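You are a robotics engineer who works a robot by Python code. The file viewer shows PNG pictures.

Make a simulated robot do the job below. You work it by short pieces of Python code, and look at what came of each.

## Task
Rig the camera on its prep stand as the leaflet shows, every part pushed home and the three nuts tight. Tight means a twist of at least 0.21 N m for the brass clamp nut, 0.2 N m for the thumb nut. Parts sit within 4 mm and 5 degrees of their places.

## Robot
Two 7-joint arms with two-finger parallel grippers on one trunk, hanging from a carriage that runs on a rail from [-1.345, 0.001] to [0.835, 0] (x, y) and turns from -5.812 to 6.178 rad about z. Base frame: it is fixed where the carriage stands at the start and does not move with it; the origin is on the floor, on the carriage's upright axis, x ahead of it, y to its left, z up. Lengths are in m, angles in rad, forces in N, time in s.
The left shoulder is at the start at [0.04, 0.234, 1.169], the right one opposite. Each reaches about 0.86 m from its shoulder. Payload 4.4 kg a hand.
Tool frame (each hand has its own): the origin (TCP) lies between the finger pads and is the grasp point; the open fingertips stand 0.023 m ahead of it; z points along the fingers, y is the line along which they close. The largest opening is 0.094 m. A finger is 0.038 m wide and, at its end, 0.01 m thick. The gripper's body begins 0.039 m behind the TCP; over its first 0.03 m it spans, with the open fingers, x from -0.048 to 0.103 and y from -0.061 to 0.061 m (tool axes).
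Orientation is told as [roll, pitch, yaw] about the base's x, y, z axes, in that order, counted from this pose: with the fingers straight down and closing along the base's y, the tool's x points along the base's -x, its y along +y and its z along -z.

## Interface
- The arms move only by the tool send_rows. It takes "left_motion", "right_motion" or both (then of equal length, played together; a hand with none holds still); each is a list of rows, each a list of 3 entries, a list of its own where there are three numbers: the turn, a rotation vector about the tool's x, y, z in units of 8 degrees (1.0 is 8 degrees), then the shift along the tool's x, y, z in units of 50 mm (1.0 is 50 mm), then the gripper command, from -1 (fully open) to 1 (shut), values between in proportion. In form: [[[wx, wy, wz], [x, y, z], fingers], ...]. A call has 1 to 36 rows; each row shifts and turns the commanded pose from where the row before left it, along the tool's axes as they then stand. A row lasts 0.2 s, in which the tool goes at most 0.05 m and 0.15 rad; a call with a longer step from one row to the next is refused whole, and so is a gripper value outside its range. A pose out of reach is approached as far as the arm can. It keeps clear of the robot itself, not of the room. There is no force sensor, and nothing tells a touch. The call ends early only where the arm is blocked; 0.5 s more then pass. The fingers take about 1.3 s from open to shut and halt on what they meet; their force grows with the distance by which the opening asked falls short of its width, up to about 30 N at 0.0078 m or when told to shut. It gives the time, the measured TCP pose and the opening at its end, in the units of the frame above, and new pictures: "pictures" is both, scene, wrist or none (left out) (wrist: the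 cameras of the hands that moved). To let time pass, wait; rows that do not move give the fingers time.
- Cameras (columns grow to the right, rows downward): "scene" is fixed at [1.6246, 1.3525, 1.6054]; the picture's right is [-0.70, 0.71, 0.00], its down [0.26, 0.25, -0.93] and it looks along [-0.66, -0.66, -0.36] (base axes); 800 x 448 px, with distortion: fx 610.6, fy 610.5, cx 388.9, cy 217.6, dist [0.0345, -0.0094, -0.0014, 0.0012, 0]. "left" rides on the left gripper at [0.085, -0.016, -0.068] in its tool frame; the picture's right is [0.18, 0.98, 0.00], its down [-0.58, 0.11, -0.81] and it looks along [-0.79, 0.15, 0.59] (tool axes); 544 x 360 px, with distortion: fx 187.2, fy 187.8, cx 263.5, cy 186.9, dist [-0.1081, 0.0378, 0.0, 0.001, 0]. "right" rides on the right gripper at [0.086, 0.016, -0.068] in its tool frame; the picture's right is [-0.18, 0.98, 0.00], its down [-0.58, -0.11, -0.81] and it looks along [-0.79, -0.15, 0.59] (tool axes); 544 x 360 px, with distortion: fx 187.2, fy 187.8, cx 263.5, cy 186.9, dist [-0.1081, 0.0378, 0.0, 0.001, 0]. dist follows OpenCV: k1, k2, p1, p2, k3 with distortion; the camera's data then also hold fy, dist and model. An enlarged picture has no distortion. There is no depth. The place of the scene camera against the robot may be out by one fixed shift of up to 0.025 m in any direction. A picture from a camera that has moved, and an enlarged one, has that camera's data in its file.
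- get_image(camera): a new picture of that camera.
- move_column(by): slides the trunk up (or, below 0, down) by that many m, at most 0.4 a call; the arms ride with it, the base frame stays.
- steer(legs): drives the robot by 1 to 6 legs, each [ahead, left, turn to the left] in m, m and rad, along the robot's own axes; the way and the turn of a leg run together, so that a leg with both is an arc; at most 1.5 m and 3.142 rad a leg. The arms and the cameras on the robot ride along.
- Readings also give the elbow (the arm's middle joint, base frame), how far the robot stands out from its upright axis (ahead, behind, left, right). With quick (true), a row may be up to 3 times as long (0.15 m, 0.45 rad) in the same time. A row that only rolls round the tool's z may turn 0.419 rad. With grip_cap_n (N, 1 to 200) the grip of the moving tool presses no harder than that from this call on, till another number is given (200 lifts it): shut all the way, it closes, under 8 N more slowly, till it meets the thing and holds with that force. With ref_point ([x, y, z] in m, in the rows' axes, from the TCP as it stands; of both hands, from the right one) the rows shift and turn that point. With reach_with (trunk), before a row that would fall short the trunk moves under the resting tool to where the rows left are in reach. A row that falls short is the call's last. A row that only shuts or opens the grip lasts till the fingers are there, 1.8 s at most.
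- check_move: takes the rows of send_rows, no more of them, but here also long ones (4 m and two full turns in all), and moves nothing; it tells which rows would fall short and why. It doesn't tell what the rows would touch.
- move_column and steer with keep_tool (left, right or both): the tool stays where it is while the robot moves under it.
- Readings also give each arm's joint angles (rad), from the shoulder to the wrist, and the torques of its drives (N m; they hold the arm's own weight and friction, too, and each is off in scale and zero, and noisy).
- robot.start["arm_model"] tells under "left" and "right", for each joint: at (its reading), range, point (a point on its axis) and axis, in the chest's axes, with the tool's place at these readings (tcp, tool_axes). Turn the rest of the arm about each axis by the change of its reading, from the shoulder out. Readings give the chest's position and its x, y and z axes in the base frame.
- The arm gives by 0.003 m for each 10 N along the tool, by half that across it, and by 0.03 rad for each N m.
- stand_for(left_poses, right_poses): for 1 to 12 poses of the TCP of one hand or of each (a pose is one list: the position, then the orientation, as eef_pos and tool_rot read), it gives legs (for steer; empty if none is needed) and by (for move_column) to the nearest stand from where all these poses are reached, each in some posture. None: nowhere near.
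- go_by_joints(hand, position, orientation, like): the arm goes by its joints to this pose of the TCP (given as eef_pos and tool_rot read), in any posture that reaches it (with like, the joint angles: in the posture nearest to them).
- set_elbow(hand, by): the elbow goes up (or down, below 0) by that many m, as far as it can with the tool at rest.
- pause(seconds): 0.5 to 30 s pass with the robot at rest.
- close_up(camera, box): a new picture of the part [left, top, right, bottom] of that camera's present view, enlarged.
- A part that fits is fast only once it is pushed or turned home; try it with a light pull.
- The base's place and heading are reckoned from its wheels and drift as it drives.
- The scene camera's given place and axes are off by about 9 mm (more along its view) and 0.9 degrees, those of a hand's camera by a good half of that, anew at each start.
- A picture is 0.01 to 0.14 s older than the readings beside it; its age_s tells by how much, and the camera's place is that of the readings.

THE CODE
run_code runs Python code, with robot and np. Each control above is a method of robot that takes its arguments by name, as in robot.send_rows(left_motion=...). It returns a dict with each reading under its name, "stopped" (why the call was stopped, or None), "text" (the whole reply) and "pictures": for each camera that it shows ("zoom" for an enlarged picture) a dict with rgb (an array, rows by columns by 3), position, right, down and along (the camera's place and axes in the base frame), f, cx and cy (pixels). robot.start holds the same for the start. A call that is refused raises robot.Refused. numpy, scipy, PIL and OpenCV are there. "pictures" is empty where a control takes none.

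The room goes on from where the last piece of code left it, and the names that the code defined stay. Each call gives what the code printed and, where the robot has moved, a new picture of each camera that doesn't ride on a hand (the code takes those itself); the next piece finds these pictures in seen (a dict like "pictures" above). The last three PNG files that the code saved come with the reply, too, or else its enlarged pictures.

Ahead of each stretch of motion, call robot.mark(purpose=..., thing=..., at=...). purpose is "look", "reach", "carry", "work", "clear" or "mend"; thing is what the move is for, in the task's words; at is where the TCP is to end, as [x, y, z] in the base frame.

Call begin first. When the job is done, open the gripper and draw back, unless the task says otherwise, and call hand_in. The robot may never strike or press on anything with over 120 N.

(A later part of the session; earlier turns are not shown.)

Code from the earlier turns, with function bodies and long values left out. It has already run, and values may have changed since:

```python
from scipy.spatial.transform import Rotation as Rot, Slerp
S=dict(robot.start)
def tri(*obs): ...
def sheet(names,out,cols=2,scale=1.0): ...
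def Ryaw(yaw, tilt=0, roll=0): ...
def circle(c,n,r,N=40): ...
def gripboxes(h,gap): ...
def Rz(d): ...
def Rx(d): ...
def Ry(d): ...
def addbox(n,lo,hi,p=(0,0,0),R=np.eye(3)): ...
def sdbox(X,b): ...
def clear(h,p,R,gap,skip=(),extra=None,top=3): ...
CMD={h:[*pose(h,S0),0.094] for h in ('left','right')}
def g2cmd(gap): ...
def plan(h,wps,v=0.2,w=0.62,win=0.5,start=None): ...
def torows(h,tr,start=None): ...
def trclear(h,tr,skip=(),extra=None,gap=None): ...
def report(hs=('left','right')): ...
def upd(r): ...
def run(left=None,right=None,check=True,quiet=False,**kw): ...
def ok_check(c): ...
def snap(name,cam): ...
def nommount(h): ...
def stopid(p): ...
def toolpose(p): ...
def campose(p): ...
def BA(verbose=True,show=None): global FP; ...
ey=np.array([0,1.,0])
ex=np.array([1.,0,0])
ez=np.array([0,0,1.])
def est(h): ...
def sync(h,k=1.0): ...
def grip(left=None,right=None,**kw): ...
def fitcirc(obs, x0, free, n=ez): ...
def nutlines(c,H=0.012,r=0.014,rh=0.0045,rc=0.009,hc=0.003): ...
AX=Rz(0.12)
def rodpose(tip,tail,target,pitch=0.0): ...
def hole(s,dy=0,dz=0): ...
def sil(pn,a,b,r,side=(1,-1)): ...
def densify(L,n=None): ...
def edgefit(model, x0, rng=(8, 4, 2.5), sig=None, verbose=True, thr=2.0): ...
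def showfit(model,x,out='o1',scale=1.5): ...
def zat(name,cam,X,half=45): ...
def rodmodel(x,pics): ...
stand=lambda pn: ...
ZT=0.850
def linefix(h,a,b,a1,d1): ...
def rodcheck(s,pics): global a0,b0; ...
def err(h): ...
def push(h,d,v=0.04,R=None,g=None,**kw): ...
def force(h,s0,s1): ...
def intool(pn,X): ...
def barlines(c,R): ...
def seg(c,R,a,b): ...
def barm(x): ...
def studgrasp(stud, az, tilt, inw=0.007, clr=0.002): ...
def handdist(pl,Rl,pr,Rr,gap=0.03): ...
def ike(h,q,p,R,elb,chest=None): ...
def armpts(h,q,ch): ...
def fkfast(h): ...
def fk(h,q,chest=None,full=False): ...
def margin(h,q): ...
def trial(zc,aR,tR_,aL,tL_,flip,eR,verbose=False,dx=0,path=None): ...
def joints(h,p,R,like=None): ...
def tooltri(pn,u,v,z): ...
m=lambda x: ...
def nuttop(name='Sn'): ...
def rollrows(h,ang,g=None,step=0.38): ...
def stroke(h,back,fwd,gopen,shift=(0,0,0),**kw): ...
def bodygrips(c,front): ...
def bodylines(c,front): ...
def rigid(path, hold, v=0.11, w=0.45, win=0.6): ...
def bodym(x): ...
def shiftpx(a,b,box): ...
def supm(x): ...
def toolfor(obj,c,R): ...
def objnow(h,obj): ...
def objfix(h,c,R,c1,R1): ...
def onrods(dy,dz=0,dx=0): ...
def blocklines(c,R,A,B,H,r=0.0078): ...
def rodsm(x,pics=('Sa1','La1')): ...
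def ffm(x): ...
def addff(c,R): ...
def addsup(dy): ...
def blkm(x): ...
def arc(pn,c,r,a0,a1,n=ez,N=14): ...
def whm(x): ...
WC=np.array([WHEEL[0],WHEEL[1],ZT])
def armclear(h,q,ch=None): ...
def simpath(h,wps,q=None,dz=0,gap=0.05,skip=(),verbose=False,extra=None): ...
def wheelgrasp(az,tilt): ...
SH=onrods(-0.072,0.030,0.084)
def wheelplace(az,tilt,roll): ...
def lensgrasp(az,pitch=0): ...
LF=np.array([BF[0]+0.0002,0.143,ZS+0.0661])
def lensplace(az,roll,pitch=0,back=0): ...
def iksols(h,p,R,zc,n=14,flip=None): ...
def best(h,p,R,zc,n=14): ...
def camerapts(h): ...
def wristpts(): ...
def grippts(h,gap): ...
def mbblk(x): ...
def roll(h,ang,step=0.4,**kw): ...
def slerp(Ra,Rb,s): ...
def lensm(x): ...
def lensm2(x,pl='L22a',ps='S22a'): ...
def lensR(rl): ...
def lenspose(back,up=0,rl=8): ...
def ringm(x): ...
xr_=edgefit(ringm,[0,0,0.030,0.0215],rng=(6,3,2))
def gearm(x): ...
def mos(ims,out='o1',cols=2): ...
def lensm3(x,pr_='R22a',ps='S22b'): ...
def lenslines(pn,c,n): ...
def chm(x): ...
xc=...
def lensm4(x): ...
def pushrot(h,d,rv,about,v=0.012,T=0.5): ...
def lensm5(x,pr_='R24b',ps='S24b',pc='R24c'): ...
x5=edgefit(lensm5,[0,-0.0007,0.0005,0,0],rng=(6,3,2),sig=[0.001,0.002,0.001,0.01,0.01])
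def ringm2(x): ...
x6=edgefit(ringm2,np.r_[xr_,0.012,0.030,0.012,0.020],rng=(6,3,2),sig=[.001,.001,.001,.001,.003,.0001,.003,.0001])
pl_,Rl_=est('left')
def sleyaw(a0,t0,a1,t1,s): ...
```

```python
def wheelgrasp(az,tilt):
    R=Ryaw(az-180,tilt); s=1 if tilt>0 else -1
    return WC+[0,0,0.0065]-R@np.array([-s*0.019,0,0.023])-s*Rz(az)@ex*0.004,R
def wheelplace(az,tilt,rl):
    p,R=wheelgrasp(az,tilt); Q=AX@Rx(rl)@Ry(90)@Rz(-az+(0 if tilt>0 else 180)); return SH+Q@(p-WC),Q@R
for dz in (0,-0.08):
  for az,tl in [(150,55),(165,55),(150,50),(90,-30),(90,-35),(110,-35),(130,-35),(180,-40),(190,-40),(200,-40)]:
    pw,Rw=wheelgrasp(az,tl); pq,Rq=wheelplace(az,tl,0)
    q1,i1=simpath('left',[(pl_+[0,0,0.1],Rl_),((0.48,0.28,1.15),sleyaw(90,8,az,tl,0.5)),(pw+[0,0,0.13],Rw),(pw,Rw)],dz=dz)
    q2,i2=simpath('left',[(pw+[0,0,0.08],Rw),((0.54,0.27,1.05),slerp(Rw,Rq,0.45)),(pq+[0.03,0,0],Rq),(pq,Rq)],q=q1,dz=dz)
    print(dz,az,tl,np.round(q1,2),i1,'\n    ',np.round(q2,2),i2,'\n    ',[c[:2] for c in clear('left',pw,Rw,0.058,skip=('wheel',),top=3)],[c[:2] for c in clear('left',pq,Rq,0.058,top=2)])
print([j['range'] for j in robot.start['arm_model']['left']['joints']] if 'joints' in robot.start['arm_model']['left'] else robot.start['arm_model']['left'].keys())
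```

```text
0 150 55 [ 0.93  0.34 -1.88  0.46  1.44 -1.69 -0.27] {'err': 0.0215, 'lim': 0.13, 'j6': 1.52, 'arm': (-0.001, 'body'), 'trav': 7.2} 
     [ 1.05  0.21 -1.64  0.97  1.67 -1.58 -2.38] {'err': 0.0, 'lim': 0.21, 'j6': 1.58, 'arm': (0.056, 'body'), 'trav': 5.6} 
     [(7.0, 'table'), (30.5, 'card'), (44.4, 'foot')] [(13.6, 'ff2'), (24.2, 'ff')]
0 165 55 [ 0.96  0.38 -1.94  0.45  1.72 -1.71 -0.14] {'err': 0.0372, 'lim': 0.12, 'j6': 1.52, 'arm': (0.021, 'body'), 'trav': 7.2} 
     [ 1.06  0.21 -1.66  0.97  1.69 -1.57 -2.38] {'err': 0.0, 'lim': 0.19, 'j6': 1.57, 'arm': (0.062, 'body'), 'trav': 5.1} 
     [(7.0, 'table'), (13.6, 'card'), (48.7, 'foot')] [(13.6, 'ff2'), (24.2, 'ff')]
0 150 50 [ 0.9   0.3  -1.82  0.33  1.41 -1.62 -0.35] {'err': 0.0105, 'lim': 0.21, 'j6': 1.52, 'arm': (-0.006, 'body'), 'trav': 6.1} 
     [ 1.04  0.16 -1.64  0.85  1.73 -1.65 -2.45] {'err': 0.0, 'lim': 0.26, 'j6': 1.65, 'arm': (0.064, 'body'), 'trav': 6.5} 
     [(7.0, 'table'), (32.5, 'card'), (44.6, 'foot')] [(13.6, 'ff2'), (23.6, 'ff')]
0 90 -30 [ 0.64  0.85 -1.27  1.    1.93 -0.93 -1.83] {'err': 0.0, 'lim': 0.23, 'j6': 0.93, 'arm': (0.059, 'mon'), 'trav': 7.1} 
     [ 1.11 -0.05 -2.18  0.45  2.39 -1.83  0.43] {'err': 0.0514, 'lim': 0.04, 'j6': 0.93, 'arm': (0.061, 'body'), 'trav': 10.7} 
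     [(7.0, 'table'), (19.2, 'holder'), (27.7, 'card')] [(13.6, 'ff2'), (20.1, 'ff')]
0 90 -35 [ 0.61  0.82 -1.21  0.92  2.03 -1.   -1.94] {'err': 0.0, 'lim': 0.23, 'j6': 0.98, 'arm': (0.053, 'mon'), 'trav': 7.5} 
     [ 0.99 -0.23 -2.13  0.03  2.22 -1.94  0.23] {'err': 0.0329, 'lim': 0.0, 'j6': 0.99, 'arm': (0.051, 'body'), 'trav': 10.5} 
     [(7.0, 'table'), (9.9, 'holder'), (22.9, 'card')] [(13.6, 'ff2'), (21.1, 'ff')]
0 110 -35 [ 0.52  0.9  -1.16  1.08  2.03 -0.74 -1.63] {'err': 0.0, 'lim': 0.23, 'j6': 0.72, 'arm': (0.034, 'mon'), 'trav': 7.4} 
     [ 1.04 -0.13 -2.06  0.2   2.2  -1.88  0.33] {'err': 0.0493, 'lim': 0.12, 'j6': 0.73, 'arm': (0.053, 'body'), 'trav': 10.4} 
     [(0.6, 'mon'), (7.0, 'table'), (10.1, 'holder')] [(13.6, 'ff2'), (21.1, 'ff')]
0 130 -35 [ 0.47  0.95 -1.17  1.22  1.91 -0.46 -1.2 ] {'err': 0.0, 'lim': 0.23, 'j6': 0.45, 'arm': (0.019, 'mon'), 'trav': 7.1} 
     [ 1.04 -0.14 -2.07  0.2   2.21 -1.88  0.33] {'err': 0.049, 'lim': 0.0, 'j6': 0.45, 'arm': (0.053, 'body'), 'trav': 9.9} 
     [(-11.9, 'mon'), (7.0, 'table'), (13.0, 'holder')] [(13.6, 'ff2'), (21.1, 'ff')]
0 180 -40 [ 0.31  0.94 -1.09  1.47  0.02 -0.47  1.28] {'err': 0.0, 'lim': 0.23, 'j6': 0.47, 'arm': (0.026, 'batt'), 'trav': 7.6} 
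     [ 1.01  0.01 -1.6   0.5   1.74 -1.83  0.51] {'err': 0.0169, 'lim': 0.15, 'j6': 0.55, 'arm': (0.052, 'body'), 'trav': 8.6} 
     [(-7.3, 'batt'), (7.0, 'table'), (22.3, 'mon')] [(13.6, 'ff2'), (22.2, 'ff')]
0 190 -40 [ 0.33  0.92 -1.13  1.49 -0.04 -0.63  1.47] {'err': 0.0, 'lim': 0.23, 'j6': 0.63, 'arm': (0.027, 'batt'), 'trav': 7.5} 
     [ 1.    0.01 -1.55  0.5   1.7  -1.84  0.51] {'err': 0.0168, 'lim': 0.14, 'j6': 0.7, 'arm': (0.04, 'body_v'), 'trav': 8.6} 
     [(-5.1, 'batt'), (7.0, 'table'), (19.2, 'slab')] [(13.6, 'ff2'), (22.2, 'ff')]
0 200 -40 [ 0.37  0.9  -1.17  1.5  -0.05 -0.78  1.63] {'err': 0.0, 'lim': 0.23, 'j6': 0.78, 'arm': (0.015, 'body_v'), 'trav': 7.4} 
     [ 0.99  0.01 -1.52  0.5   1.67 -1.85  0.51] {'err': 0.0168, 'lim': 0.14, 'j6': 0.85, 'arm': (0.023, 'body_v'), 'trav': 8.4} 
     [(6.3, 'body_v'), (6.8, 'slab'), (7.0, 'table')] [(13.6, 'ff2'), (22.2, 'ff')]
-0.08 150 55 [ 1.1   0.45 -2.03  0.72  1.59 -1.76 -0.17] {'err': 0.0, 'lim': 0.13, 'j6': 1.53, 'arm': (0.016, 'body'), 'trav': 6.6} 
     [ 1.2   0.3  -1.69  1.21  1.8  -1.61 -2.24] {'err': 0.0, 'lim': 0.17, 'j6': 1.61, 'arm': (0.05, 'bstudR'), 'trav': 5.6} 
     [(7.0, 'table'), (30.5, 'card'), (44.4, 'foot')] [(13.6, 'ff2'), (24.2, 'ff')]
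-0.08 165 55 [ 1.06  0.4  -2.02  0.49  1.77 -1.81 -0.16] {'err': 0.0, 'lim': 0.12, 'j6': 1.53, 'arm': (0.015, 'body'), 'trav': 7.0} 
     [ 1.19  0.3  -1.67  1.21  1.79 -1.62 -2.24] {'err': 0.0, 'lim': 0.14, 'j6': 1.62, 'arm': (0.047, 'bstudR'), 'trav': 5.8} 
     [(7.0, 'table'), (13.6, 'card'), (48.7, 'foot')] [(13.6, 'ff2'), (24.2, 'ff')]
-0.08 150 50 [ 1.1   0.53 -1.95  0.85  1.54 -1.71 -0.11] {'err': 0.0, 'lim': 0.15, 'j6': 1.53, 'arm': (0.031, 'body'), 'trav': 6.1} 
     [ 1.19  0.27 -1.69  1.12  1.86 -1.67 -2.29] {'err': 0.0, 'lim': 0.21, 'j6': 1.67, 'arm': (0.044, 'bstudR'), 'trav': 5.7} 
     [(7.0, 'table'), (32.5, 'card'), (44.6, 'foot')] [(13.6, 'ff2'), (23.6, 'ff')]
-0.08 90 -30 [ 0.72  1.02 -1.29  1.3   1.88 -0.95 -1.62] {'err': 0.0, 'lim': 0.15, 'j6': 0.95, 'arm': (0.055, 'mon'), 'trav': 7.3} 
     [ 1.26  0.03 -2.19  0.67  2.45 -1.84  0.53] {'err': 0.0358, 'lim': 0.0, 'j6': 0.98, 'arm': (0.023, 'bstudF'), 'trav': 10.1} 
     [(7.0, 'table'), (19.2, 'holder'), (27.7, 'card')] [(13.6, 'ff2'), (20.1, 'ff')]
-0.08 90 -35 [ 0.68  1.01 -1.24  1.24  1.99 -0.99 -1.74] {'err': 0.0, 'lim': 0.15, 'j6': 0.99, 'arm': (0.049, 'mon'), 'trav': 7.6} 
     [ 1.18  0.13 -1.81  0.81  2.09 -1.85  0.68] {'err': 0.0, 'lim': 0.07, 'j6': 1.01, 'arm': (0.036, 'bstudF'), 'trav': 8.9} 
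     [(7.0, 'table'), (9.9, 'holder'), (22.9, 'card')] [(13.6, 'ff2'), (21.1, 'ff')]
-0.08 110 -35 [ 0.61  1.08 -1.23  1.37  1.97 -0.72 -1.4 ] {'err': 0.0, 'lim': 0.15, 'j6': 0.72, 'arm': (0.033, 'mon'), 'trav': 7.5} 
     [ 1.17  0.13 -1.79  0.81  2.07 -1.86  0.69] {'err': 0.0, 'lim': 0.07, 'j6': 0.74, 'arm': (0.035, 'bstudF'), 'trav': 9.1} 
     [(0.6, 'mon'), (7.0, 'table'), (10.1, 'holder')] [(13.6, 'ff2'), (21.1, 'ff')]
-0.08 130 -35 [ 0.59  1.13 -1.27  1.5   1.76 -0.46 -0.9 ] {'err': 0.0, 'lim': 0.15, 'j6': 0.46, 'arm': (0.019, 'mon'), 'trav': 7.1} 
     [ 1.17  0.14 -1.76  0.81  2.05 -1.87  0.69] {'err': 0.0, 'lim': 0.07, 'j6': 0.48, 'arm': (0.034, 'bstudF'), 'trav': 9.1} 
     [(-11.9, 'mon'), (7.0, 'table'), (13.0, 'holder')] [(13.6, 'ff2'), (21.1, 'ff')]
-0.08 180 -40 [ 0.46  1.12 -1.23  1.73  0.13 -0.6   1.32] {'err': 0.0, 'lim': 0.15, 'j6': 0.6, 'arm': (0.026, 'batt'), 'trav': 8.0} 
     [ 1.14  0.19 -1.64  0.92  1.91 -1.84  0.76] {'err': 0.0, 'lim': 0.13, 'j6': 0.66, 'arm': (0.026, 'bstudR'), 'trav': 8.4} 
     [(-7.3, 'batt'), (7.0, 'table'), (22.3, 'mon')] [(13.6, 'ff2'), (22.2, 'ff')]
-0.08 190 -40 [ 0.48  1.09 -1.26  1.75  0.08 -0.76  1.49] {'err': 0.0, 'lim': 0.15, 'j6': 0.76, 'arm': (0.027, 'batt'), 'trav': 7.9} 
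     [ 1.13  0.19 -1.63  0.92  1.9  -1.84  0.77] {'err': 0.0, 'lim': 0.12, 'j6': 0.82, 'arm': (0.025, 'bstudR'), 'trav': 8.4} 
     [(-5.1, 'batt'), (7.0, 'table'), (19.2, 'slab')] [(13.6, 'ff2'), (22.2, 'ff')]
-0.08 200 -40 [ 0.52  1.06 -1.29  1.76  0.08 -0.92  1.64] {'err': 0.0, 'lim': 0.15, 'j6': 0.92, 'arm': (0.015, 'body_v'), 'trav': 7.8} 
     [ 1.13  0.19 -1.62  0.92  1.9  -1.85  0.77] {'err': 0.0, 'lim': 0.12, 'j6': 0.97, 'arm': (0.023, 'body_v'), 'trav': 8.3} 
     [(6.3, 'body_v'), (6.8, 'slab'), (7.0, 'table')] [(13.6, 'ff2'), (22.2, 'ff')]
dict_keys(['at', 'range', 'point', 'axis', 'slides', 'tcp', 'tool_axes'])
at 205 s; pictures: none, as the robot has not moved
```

```python
pl_,Rl_=est('left')
AZW,TLW=147,50
pw,Rw=wheelgrasp(AZW,TLW)
robot.mark(purpose='clear',thing='lens',at=(pl_+[0,0,0.07]).tolist())
run(left=plan('left',[dict(p=pl_+[0,0.0008,-0.0012],R=Rl_,T=0.4)],win=0.2),quiet=True)
print(err('left'))
grip(left=0.069)
zat('S25b','scene',LF+[0,-0.06,0],38); zat('R25b','right',LF+[0,-0.09,0],80); zat('R25c','right',LF+[0,-0.005,0.025],26)
x5b=edgefit(lambda x:lensm5(x,'R25b','S25b','R25c'),x5,rng=(6,3,2),sig=[0.001,0.002,0.001,0.01,0.01]); showfit(lambda x:lensm5(x,'R25b','S25b','R25c'),x5b,'o1',1.0)
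wl=[dict(p=CMD['left'][0]+[0,0,0.07],v=0.12),dict(p=(0.42,0.17,1.17),R=sleyaw(90,8,AZW,TLW,0.3)),dict(p=(0.485,0.33,1.16),R=sleyaw(90,8,AZW,TLW,0.8),g=0.062),dict(p=pw+[0,0,0.19],R=Rw)]
trl=plan('left',wl,v=0.2,w=0.6,win=0.6)
print(len(trl),trclear('left',trl))
q,inf=simpath('left',[(p,R) for p,R,g in trl[::3]]+[trl[-1][:2]]); print(q,inf)
print(simpath('left',[(pw+[0,0,0.08],Rw),(pw,Rw)],q=q,dz=-0.11,verbose=True))
```

```text
[-0.034  -0.8005  1.2071]
grip t 206.9 None 0.0688 0.048
fit [-0.0009 -0.0006  0.0009  0.0029  0.0068] med|r| [0.4, 0.2, 0.3, 0.9, None, 1.4, 0.2]
19 [(2.9, 'lensA', 0, [0.019, -0.035, 0.023]), (4.5, 'body_v', 0, [0.02, 0.035, -0.005]), (11.1, 'body', 4, [0.019, -0.035, 0.023]), (11.2, 'lensB', 0, [-0.02, 0.035, -0.005])]
[ 1.3504  0.6931 -2.0259  1.2515  1.6018 -1.8257  0.0143] {'err': 0.0, 'lim': 0.17, 'j6': 1.47, 'arm': (0.068, 'bstudF'), 'trav': 3.9}
[0.468 0.398 0.966] [ 1.35  0.69 -2.03  1.25  1.6  -1.82  0.01] elb [0.33 0.45 1.26] err 0.0000 (np.float64(0.07107369672344893), 'body')
[0.468 0.398 0.886] [ 1.17  0.58 -1.97  1.    1.52 -1.74 -0.08] elb [0.34 0.42 1.2 ] err 0.0000 (np.float64(0.03716016530864803), 'body')
(array([ 1.1678,  0.5845, -1.9659,  1.0039,  1.5235, -1.7424, -0.0753]), {'err': 0.0, 'lim': 0.18, 'j6': 1.74, 'arm': (0.037, 'body'), 'trav': 0.9})
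at 207 s; pictures: scene, o1.png
```

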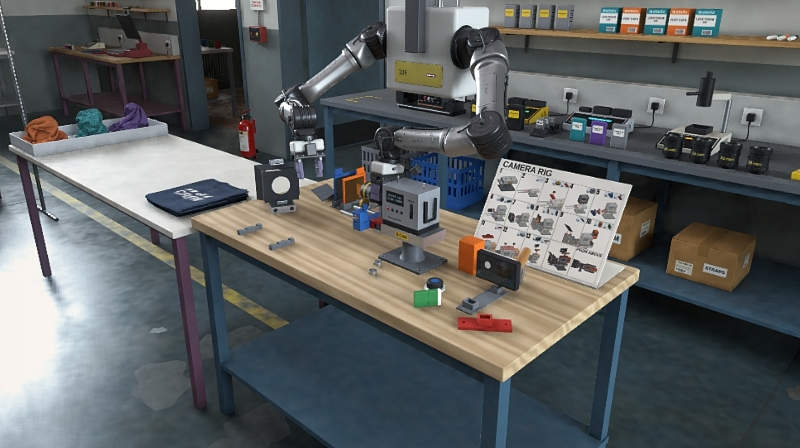

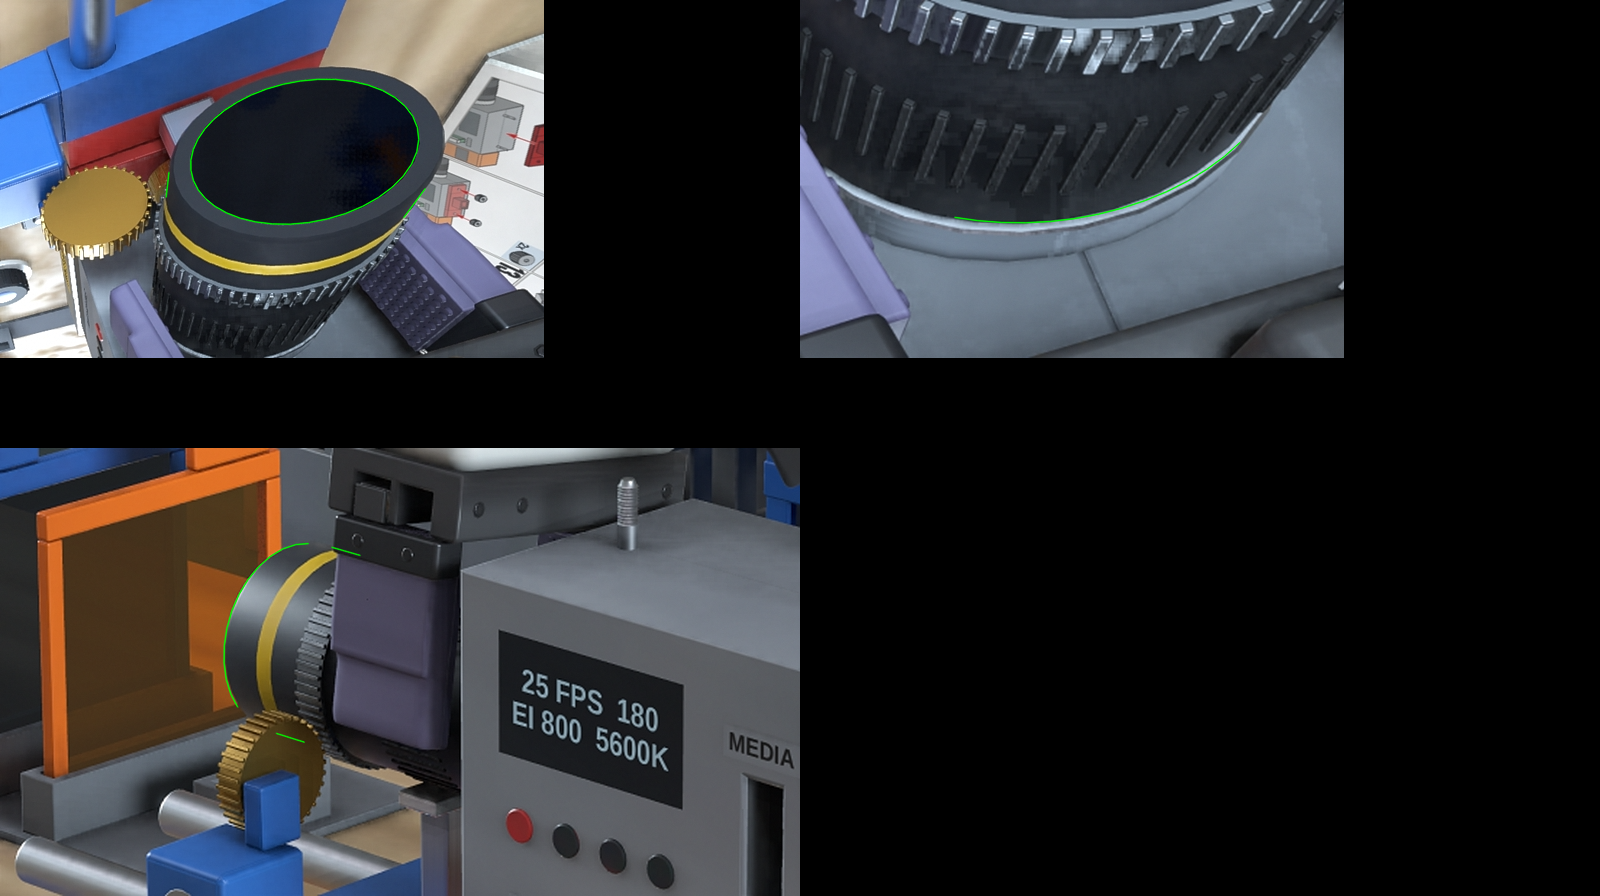

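```python
wl=[dict(p=CMD['left'][0]+[0,-0.003,0.09],v=0.13),dict(p=(0.42,0.17,1.175),R=sleyaw(90,8,AZW,TLW,0.3)),dict(p=(0.485,0.33,1.16),R=sleyaw(90,8,AZW,TLW,0.8),g=0.062),dict(p=pw+[0,0,0.19],R=Rw)]
trl=plan('left',wl,v=0.2,w=0.6,win=0.6)
print(len(trl),trclear('left',trl[2:]))
robot.mark(purpose='reach',thing='focus wheel',at=pw.tolist())
def column(by,keep=None):
    kw={} if keep is None else dict(keep_tool=keep)
    z0=S['chest position'][2]; r=robot.move_column(by=by,**kw); upd(r); d=S['chest position'][2]-z0
    for h in CMD:
        if keep not in (h,'both'): CMD[h][0]=CMD[h][0]+[0,0,by]
    print('column',r['stopped'],round(d,4),S['chest position'],S['clock']); report()
if run(left=trl):
    print(clear('right',CMD['right'][0]-[0,0,0.11],CMD['right'][1],0.048), clear('left',CMD['left'][0]-[0,0,0.11],CMD['left'][1],0.062))
    column(-0.11)
    snap('L26','left'); snap('R26','right')
```

```text
19 [(5.1, 'lensA', 0, [-0.019, -0.035, 0.023]), (6.4, 'body_v', 0, [0.019, -0.035, 0.023]), (11.4, 'lensB', 0, [0.019, -0.035, 0.023]), (17.6, 'body', 0, [0.02, -0.044, 0.0])]
t 211.3 rows 19
left p [0.4657 0.3983 1.0752] err mm [-2.6  0.8 -0.6] rot mrad [ 0.2 -4.5  0.9] gap 0.0622 
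   q [1.347, 0.698, -2.03, 1.26, 1.6, -1.817, 0.021] tq [17.89, 3.12, 5.08, -0.22, 0.06, -0.99, 0.29] elb [0.3337, 0.4518, 1.3695]
[(66.0, 'rodB', [0.019, 0.034, 0.023]), (104.9, 'lensA', [-0.025, 0.047, -0.039]), (105.1, 'ff2', [-0.019, 0.034, 0.023])] [(49.0, 'slab', [0.0, -0.045, 0.0]), (60.4, 'card', [-0.019, 0.041, 0.023]), (62.5, 'wheel2', [-0.019, 0.031, 0.023])]
column None -0.1104 [0.0001, 0.0008, 1.3401] 213.2
left p [0.4664 0.3983 0.9681] err mm [-1.9  0.8  2.3] rot mrad [ 0.7 -4.8  0.1] gap 0.0622 
   q [1.361, 0.695, -2.049, 1.264, 1.613, -1.81, 0.021] tq [16.9, 2.48, 4.88, -1.11, -0.01, -0.93, 0.16] elb [0.336, 0.4536, 1.2619]
right p [ 0.4997 -0.0747  0.9907] err mm [-0.3  0.3  0.7] rot mrad [-3.6 -2.7  0.2] gap 0.048 
   q [0.888, 0.501, -1.196, 1.744, 1.009, -1.428, -0.091] tq [20.86, 1.25, 7.03, 2.83, 0.04, 0.25, -0.02] elb [0.3123, -0.3876, 1.1344]
at 213 s; pictures: scene, L26.png, R26.png
```

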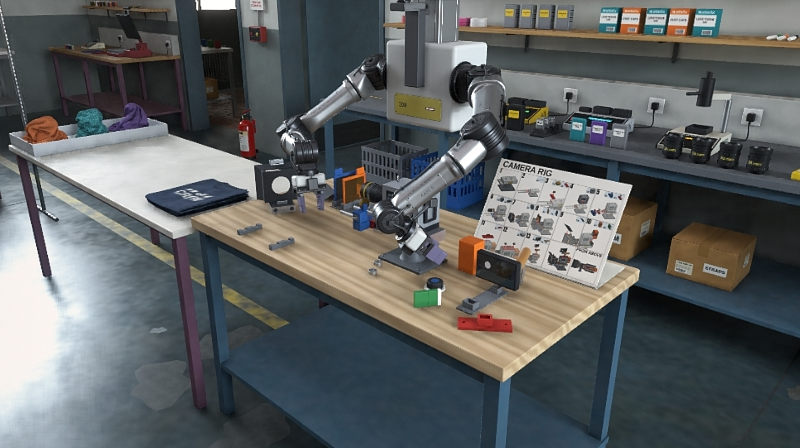

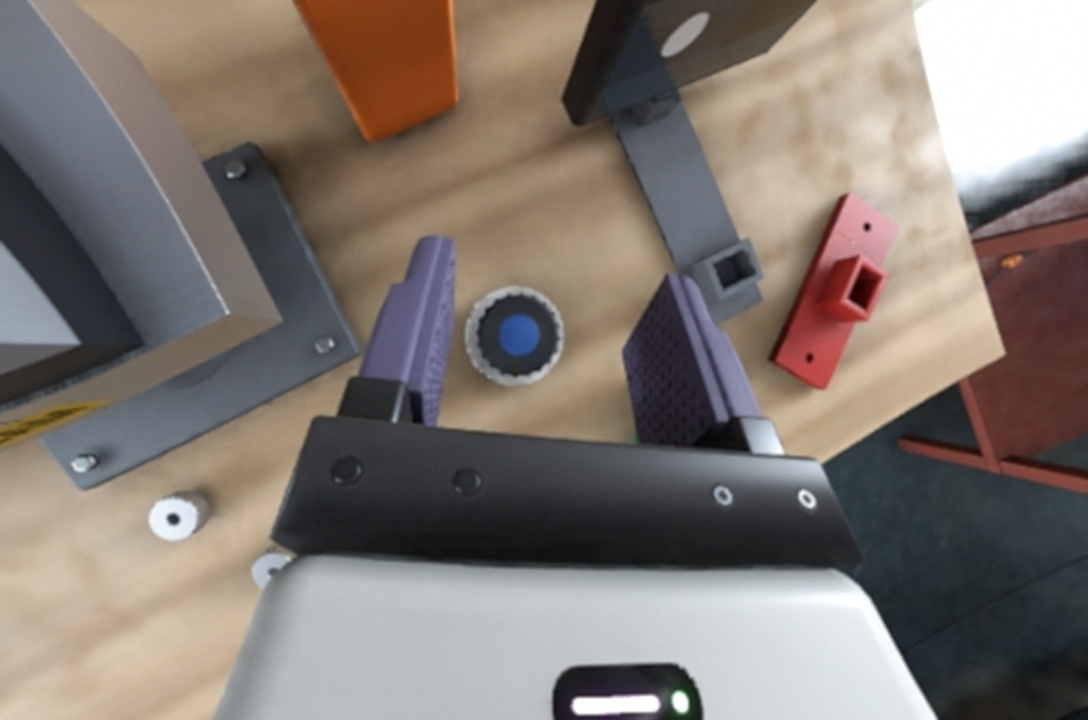

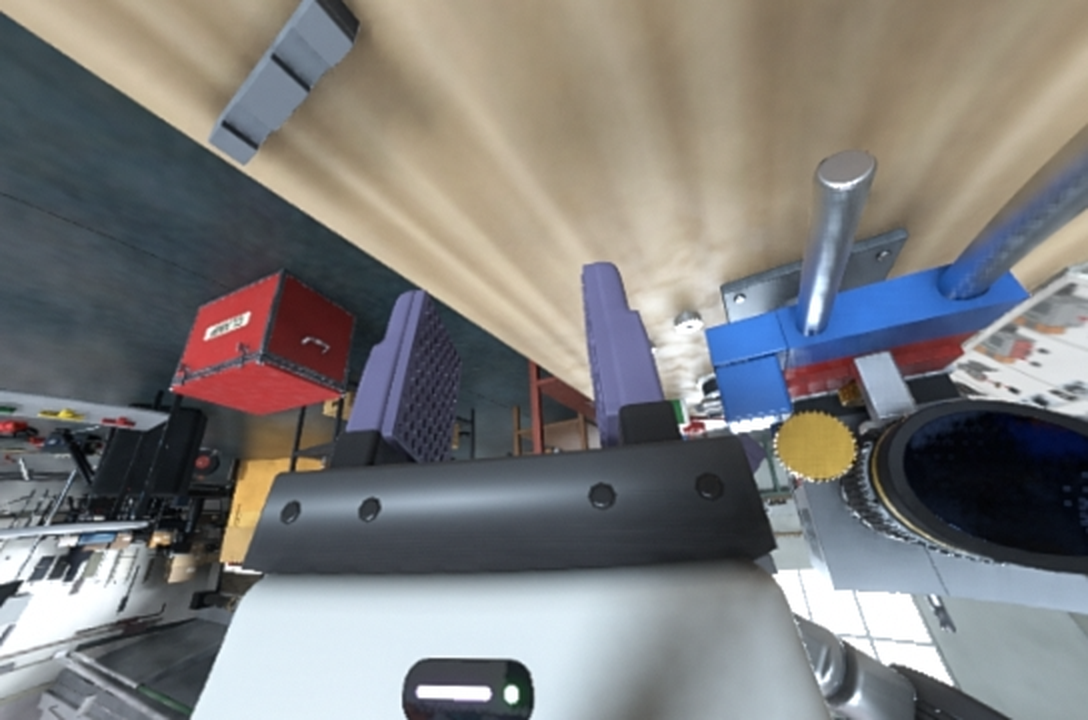

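```python
zat('L26w','left',WC+[0,0,0.012],45); zat('S26w','scene',WC+[0,0,0.012],20)
zat('L26p','left',[0.529,0.62,0.865],85); zat('L26n','left',[0.485,0.21,0.86],60); zat('L26m','left',[0.37,0.53,0.88],90); zat('L26b','left',[0.30,0.40,0.87],80)
zat('R26s','right',SH,45); zat('S26s','scene',SH,15)
def wheelm(x,pl='L26w',ps='S26w'):
    c=np.array([x[0],x[1],ZT]); o=[]
    o.append((pl,circle(c+[0,0,0.004],ez,0.029)))
    o.append((pl,circle(c+[0,0,x[2]],ez,x[3])))
    o.append((ps,circle(c+[0,0,x[2]],ez,x[3])))
    o.append((ps,arc(ps,c+[0,0,0.004],0.029,95,130)))
    return o
xw=edgefit(wheelm,[WC[0],WC[1],0.0245,0.011],rng=(8,4,2)); print(WC); showfit(wheelm,xw,'o1',1)
sheet(['L26p','L26n','L26m','L26b'],'o2',scale=1.4); sheet(['R26s','S26s'],'o3')
```

```text
fit [0.4605 0.4024 0.024  0.011 ] med|r| [0.5, 0.2, 0.8, 2.0]
[0.4604 0.4027 0.85  ]
at 213 s; pictures: o1.png, o2.png, o3.png
```

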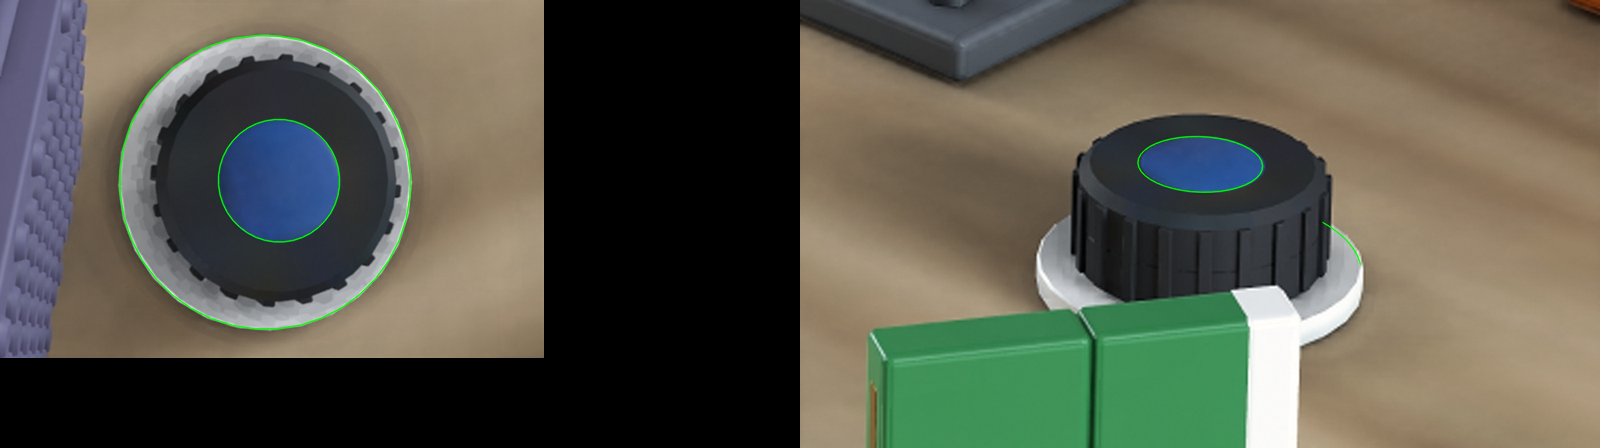

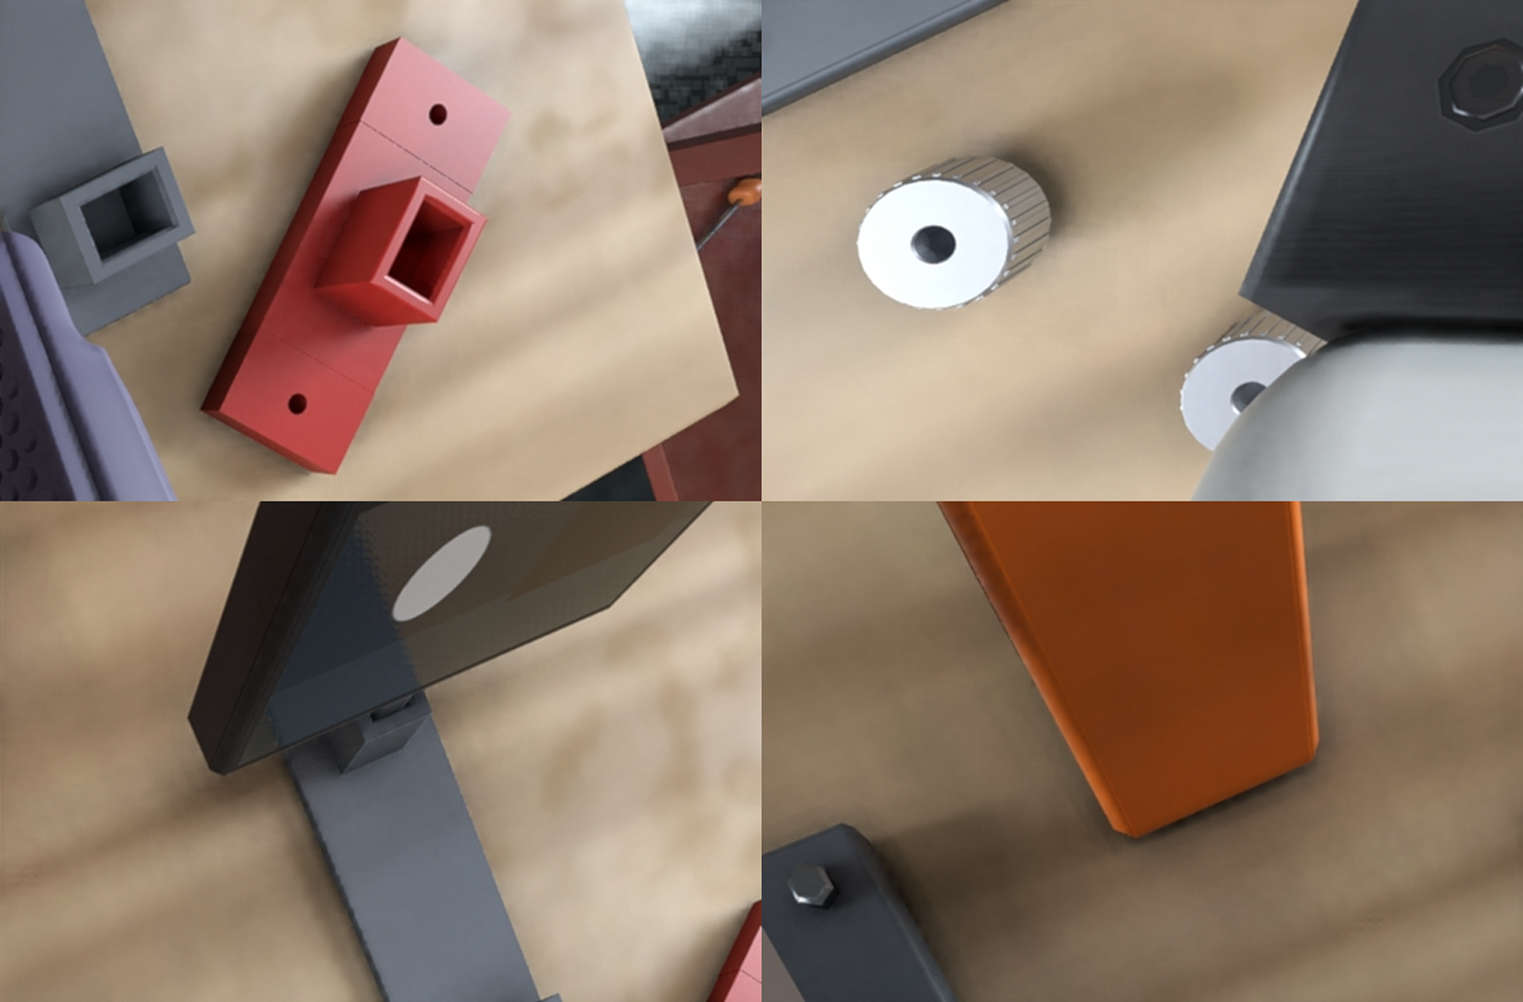

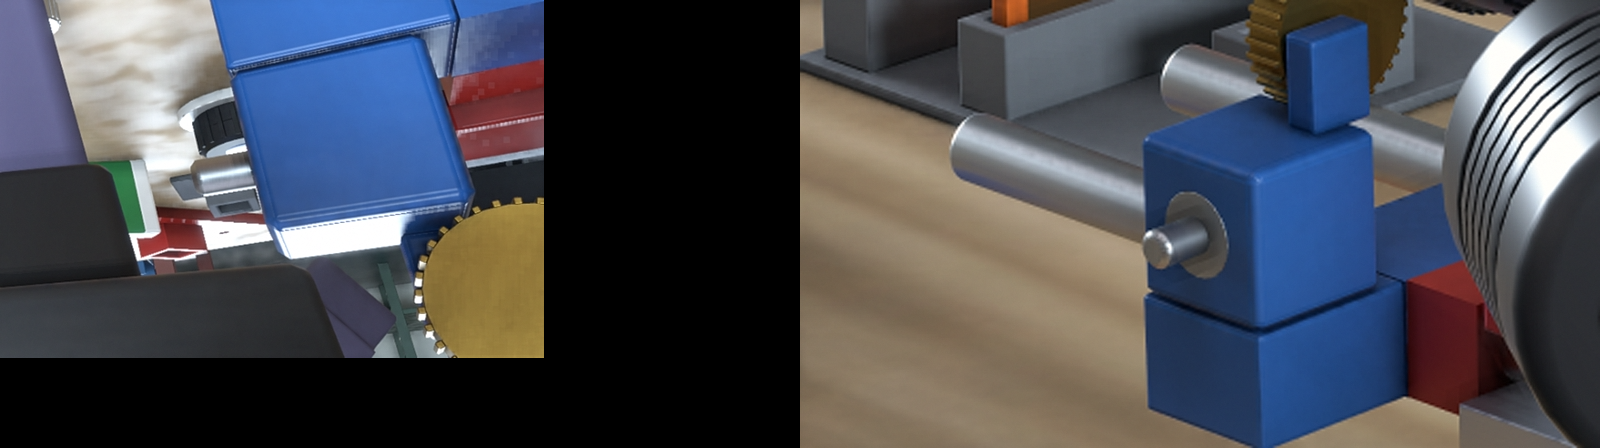

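```python
def shaftm(x):
    c=SH+x[:3]; n=AX@ex; o=[]
    for pn in ('R26s','S26s'):
        for L in sil(pn,c+n*0.003,c+n*0.010,x[3]): o.append((pn,L))
    o.append(('S26s',circle(c+n*x[4],n,x[3]-0.0012)))
    o.append(('S26s',arc('S26s',c+n*0.0005,x[5],-60,60,n)))
    o.append(('R26s',arc('R26s',c+n*x[4],x[3]-0.0012,-60,60,n)))
    return o
xs_=edgefit(shaftm,[0,0,0,0.004,0.012,0.009],rng=(8,4,2),sig=[.002,.002,.002,.0005,.002,.002]); showfit(shaftm,xs_,'o1',1.2)
WC=np.array([0.4605,0.4025,ZT]); pw,Rw=wheelgrasp(AZW,TLW)
sync('left')
trl=plan('left',[dict(p=pw+[0,0,0.03],R=Rw,v=0.1),dict(p=pw+[0,0,0.0005],v=0.05)],win=0.4)
run(left=trl)
zat('L27w','left',WC+[0,0,0.012],80); zat('S27w','scene',WC+[0,0,0.02],30); sheet(['L27w','S27w'],'o2'); print(est('left')[0],pw)
```

```text
fit [0.0038 0.0006 0.0006 0.0035 0.0078 0.0117] med|r| [0.2, 0.1, 0.3, 0.3, 0.9, 0.4, 0.1]
sync left [-0.5  0.3  1.9] [ 0.3 -4.9  0.5]
t 215.1 rows 8
left p [0.4675 0.3972 0.8843] err mm [-0.9 -0.2 -2. ] rot mrad [-5.2  3.8 -1.4] gap 0.0622 
   q [1.19, 0.576, -2.032, 1.004, 1.574, -1.71, -0.077] tq [17.78, 3.45, 4.14, -0.42, -0.1, -0.95, 0.16] elb [0.3421, 0.4137, 1.2057]
[0.4684 0.3974 0.8852] [0.4684 0.3974 0.8858]
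at 215 s; pictures: scene, o1.png, o2.png
```

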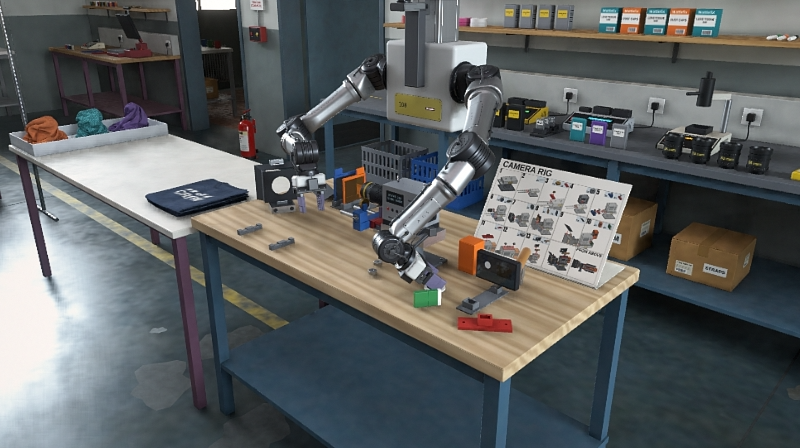

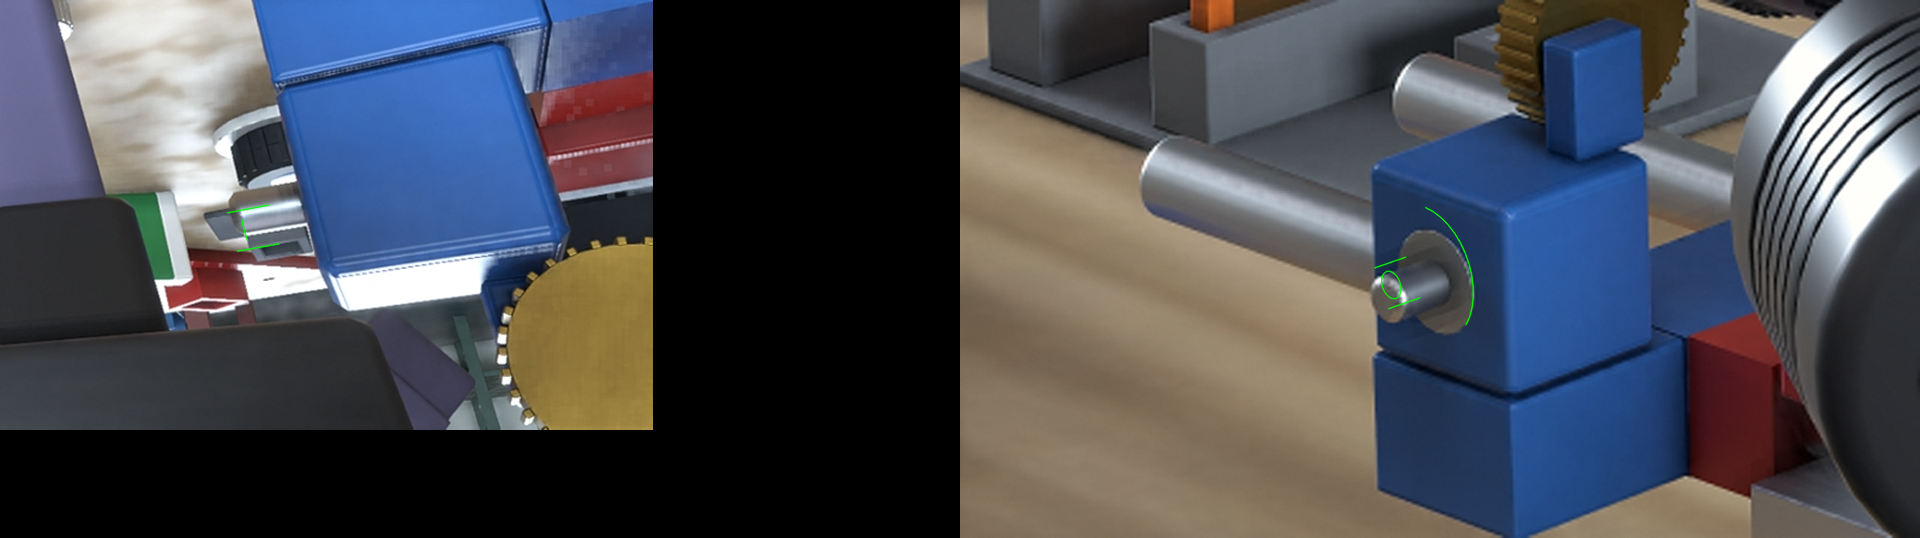

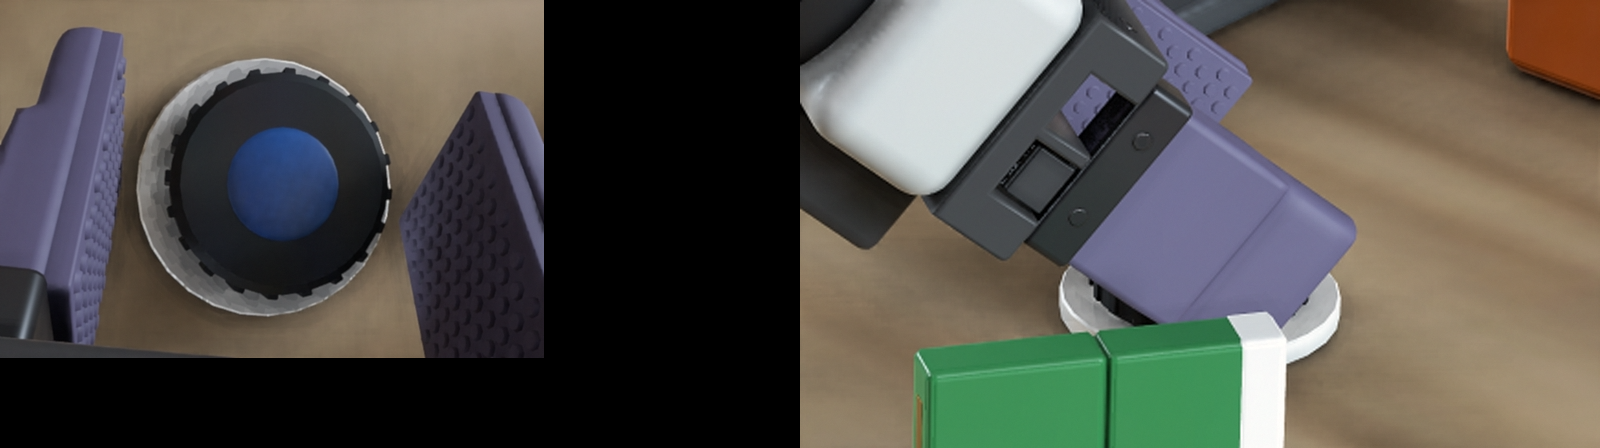

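```python
grip(left=0.0)
zat('L28w','left',WC+[0,0,0.012],80); zat('S28w','scene',WC+[0,0,0.012],20)
def wheelm2(x,pl='L28w',ps='S28w'):
    c=np.array([x[0],x[1],ZT+x[2]]); n=Rot.from_rotvec([x[3],x[4],0]).as_matrix()@ez; o=[]
    b=Rz(AZW)@ex; a=np.cross(ez,b); t=np.radians(np.linspace(-35,35,12))[:,None]
    for s in (1,-1): o.append((pl,c+n*0.004+0.029*(Rot.from_rotvec([x[3],x[4],0]).apply(s*np.cos(t)*b+np.sin(t)*a))))
    o.append((pl,circle(c+n*0.024,n,0.011)))
    return o
xw2=edgefit(wheelm2,[WC[0],WC[1],0,0,0],rng=(8,4,2),sig=[.001,.001,.0002,.005,.005]); showfit(wheelm2,xw2,'o2',1.5)
X,e=tri(('R26s',191,176),('S26s',356,251.7)); print(X,e,(X-SH)*1000)
xs_=edgefit(shaftm,np.r_[X-SH-[0.012,0,0],0.004,0.012,0.009],rng=(3,2,2),sig=[.001,.001,.001,.0002,.001,.001]); showfit(shaftm,xs_,'o1',1.2)
```

```text
grip t 216.4 None 0.0431 0.048
fit [ 0.4611  0.402   0.0002 -0.0007 -0.0013] med|r| [0.4, 0.2, 0.0]
[0.4626 0.0789 0.9715] [0.63 0.63] [12.973   0.5191 -2.5986]
fit [ 0.0003 -0.0002 -0.002   0.004   0.0127  0.0089] med|r| [0.1, 0.1, 0.3, 0.2, 0.6, 0.2, 0.2]
at 216 s; pictures: scene, o2.png, o1.png
```

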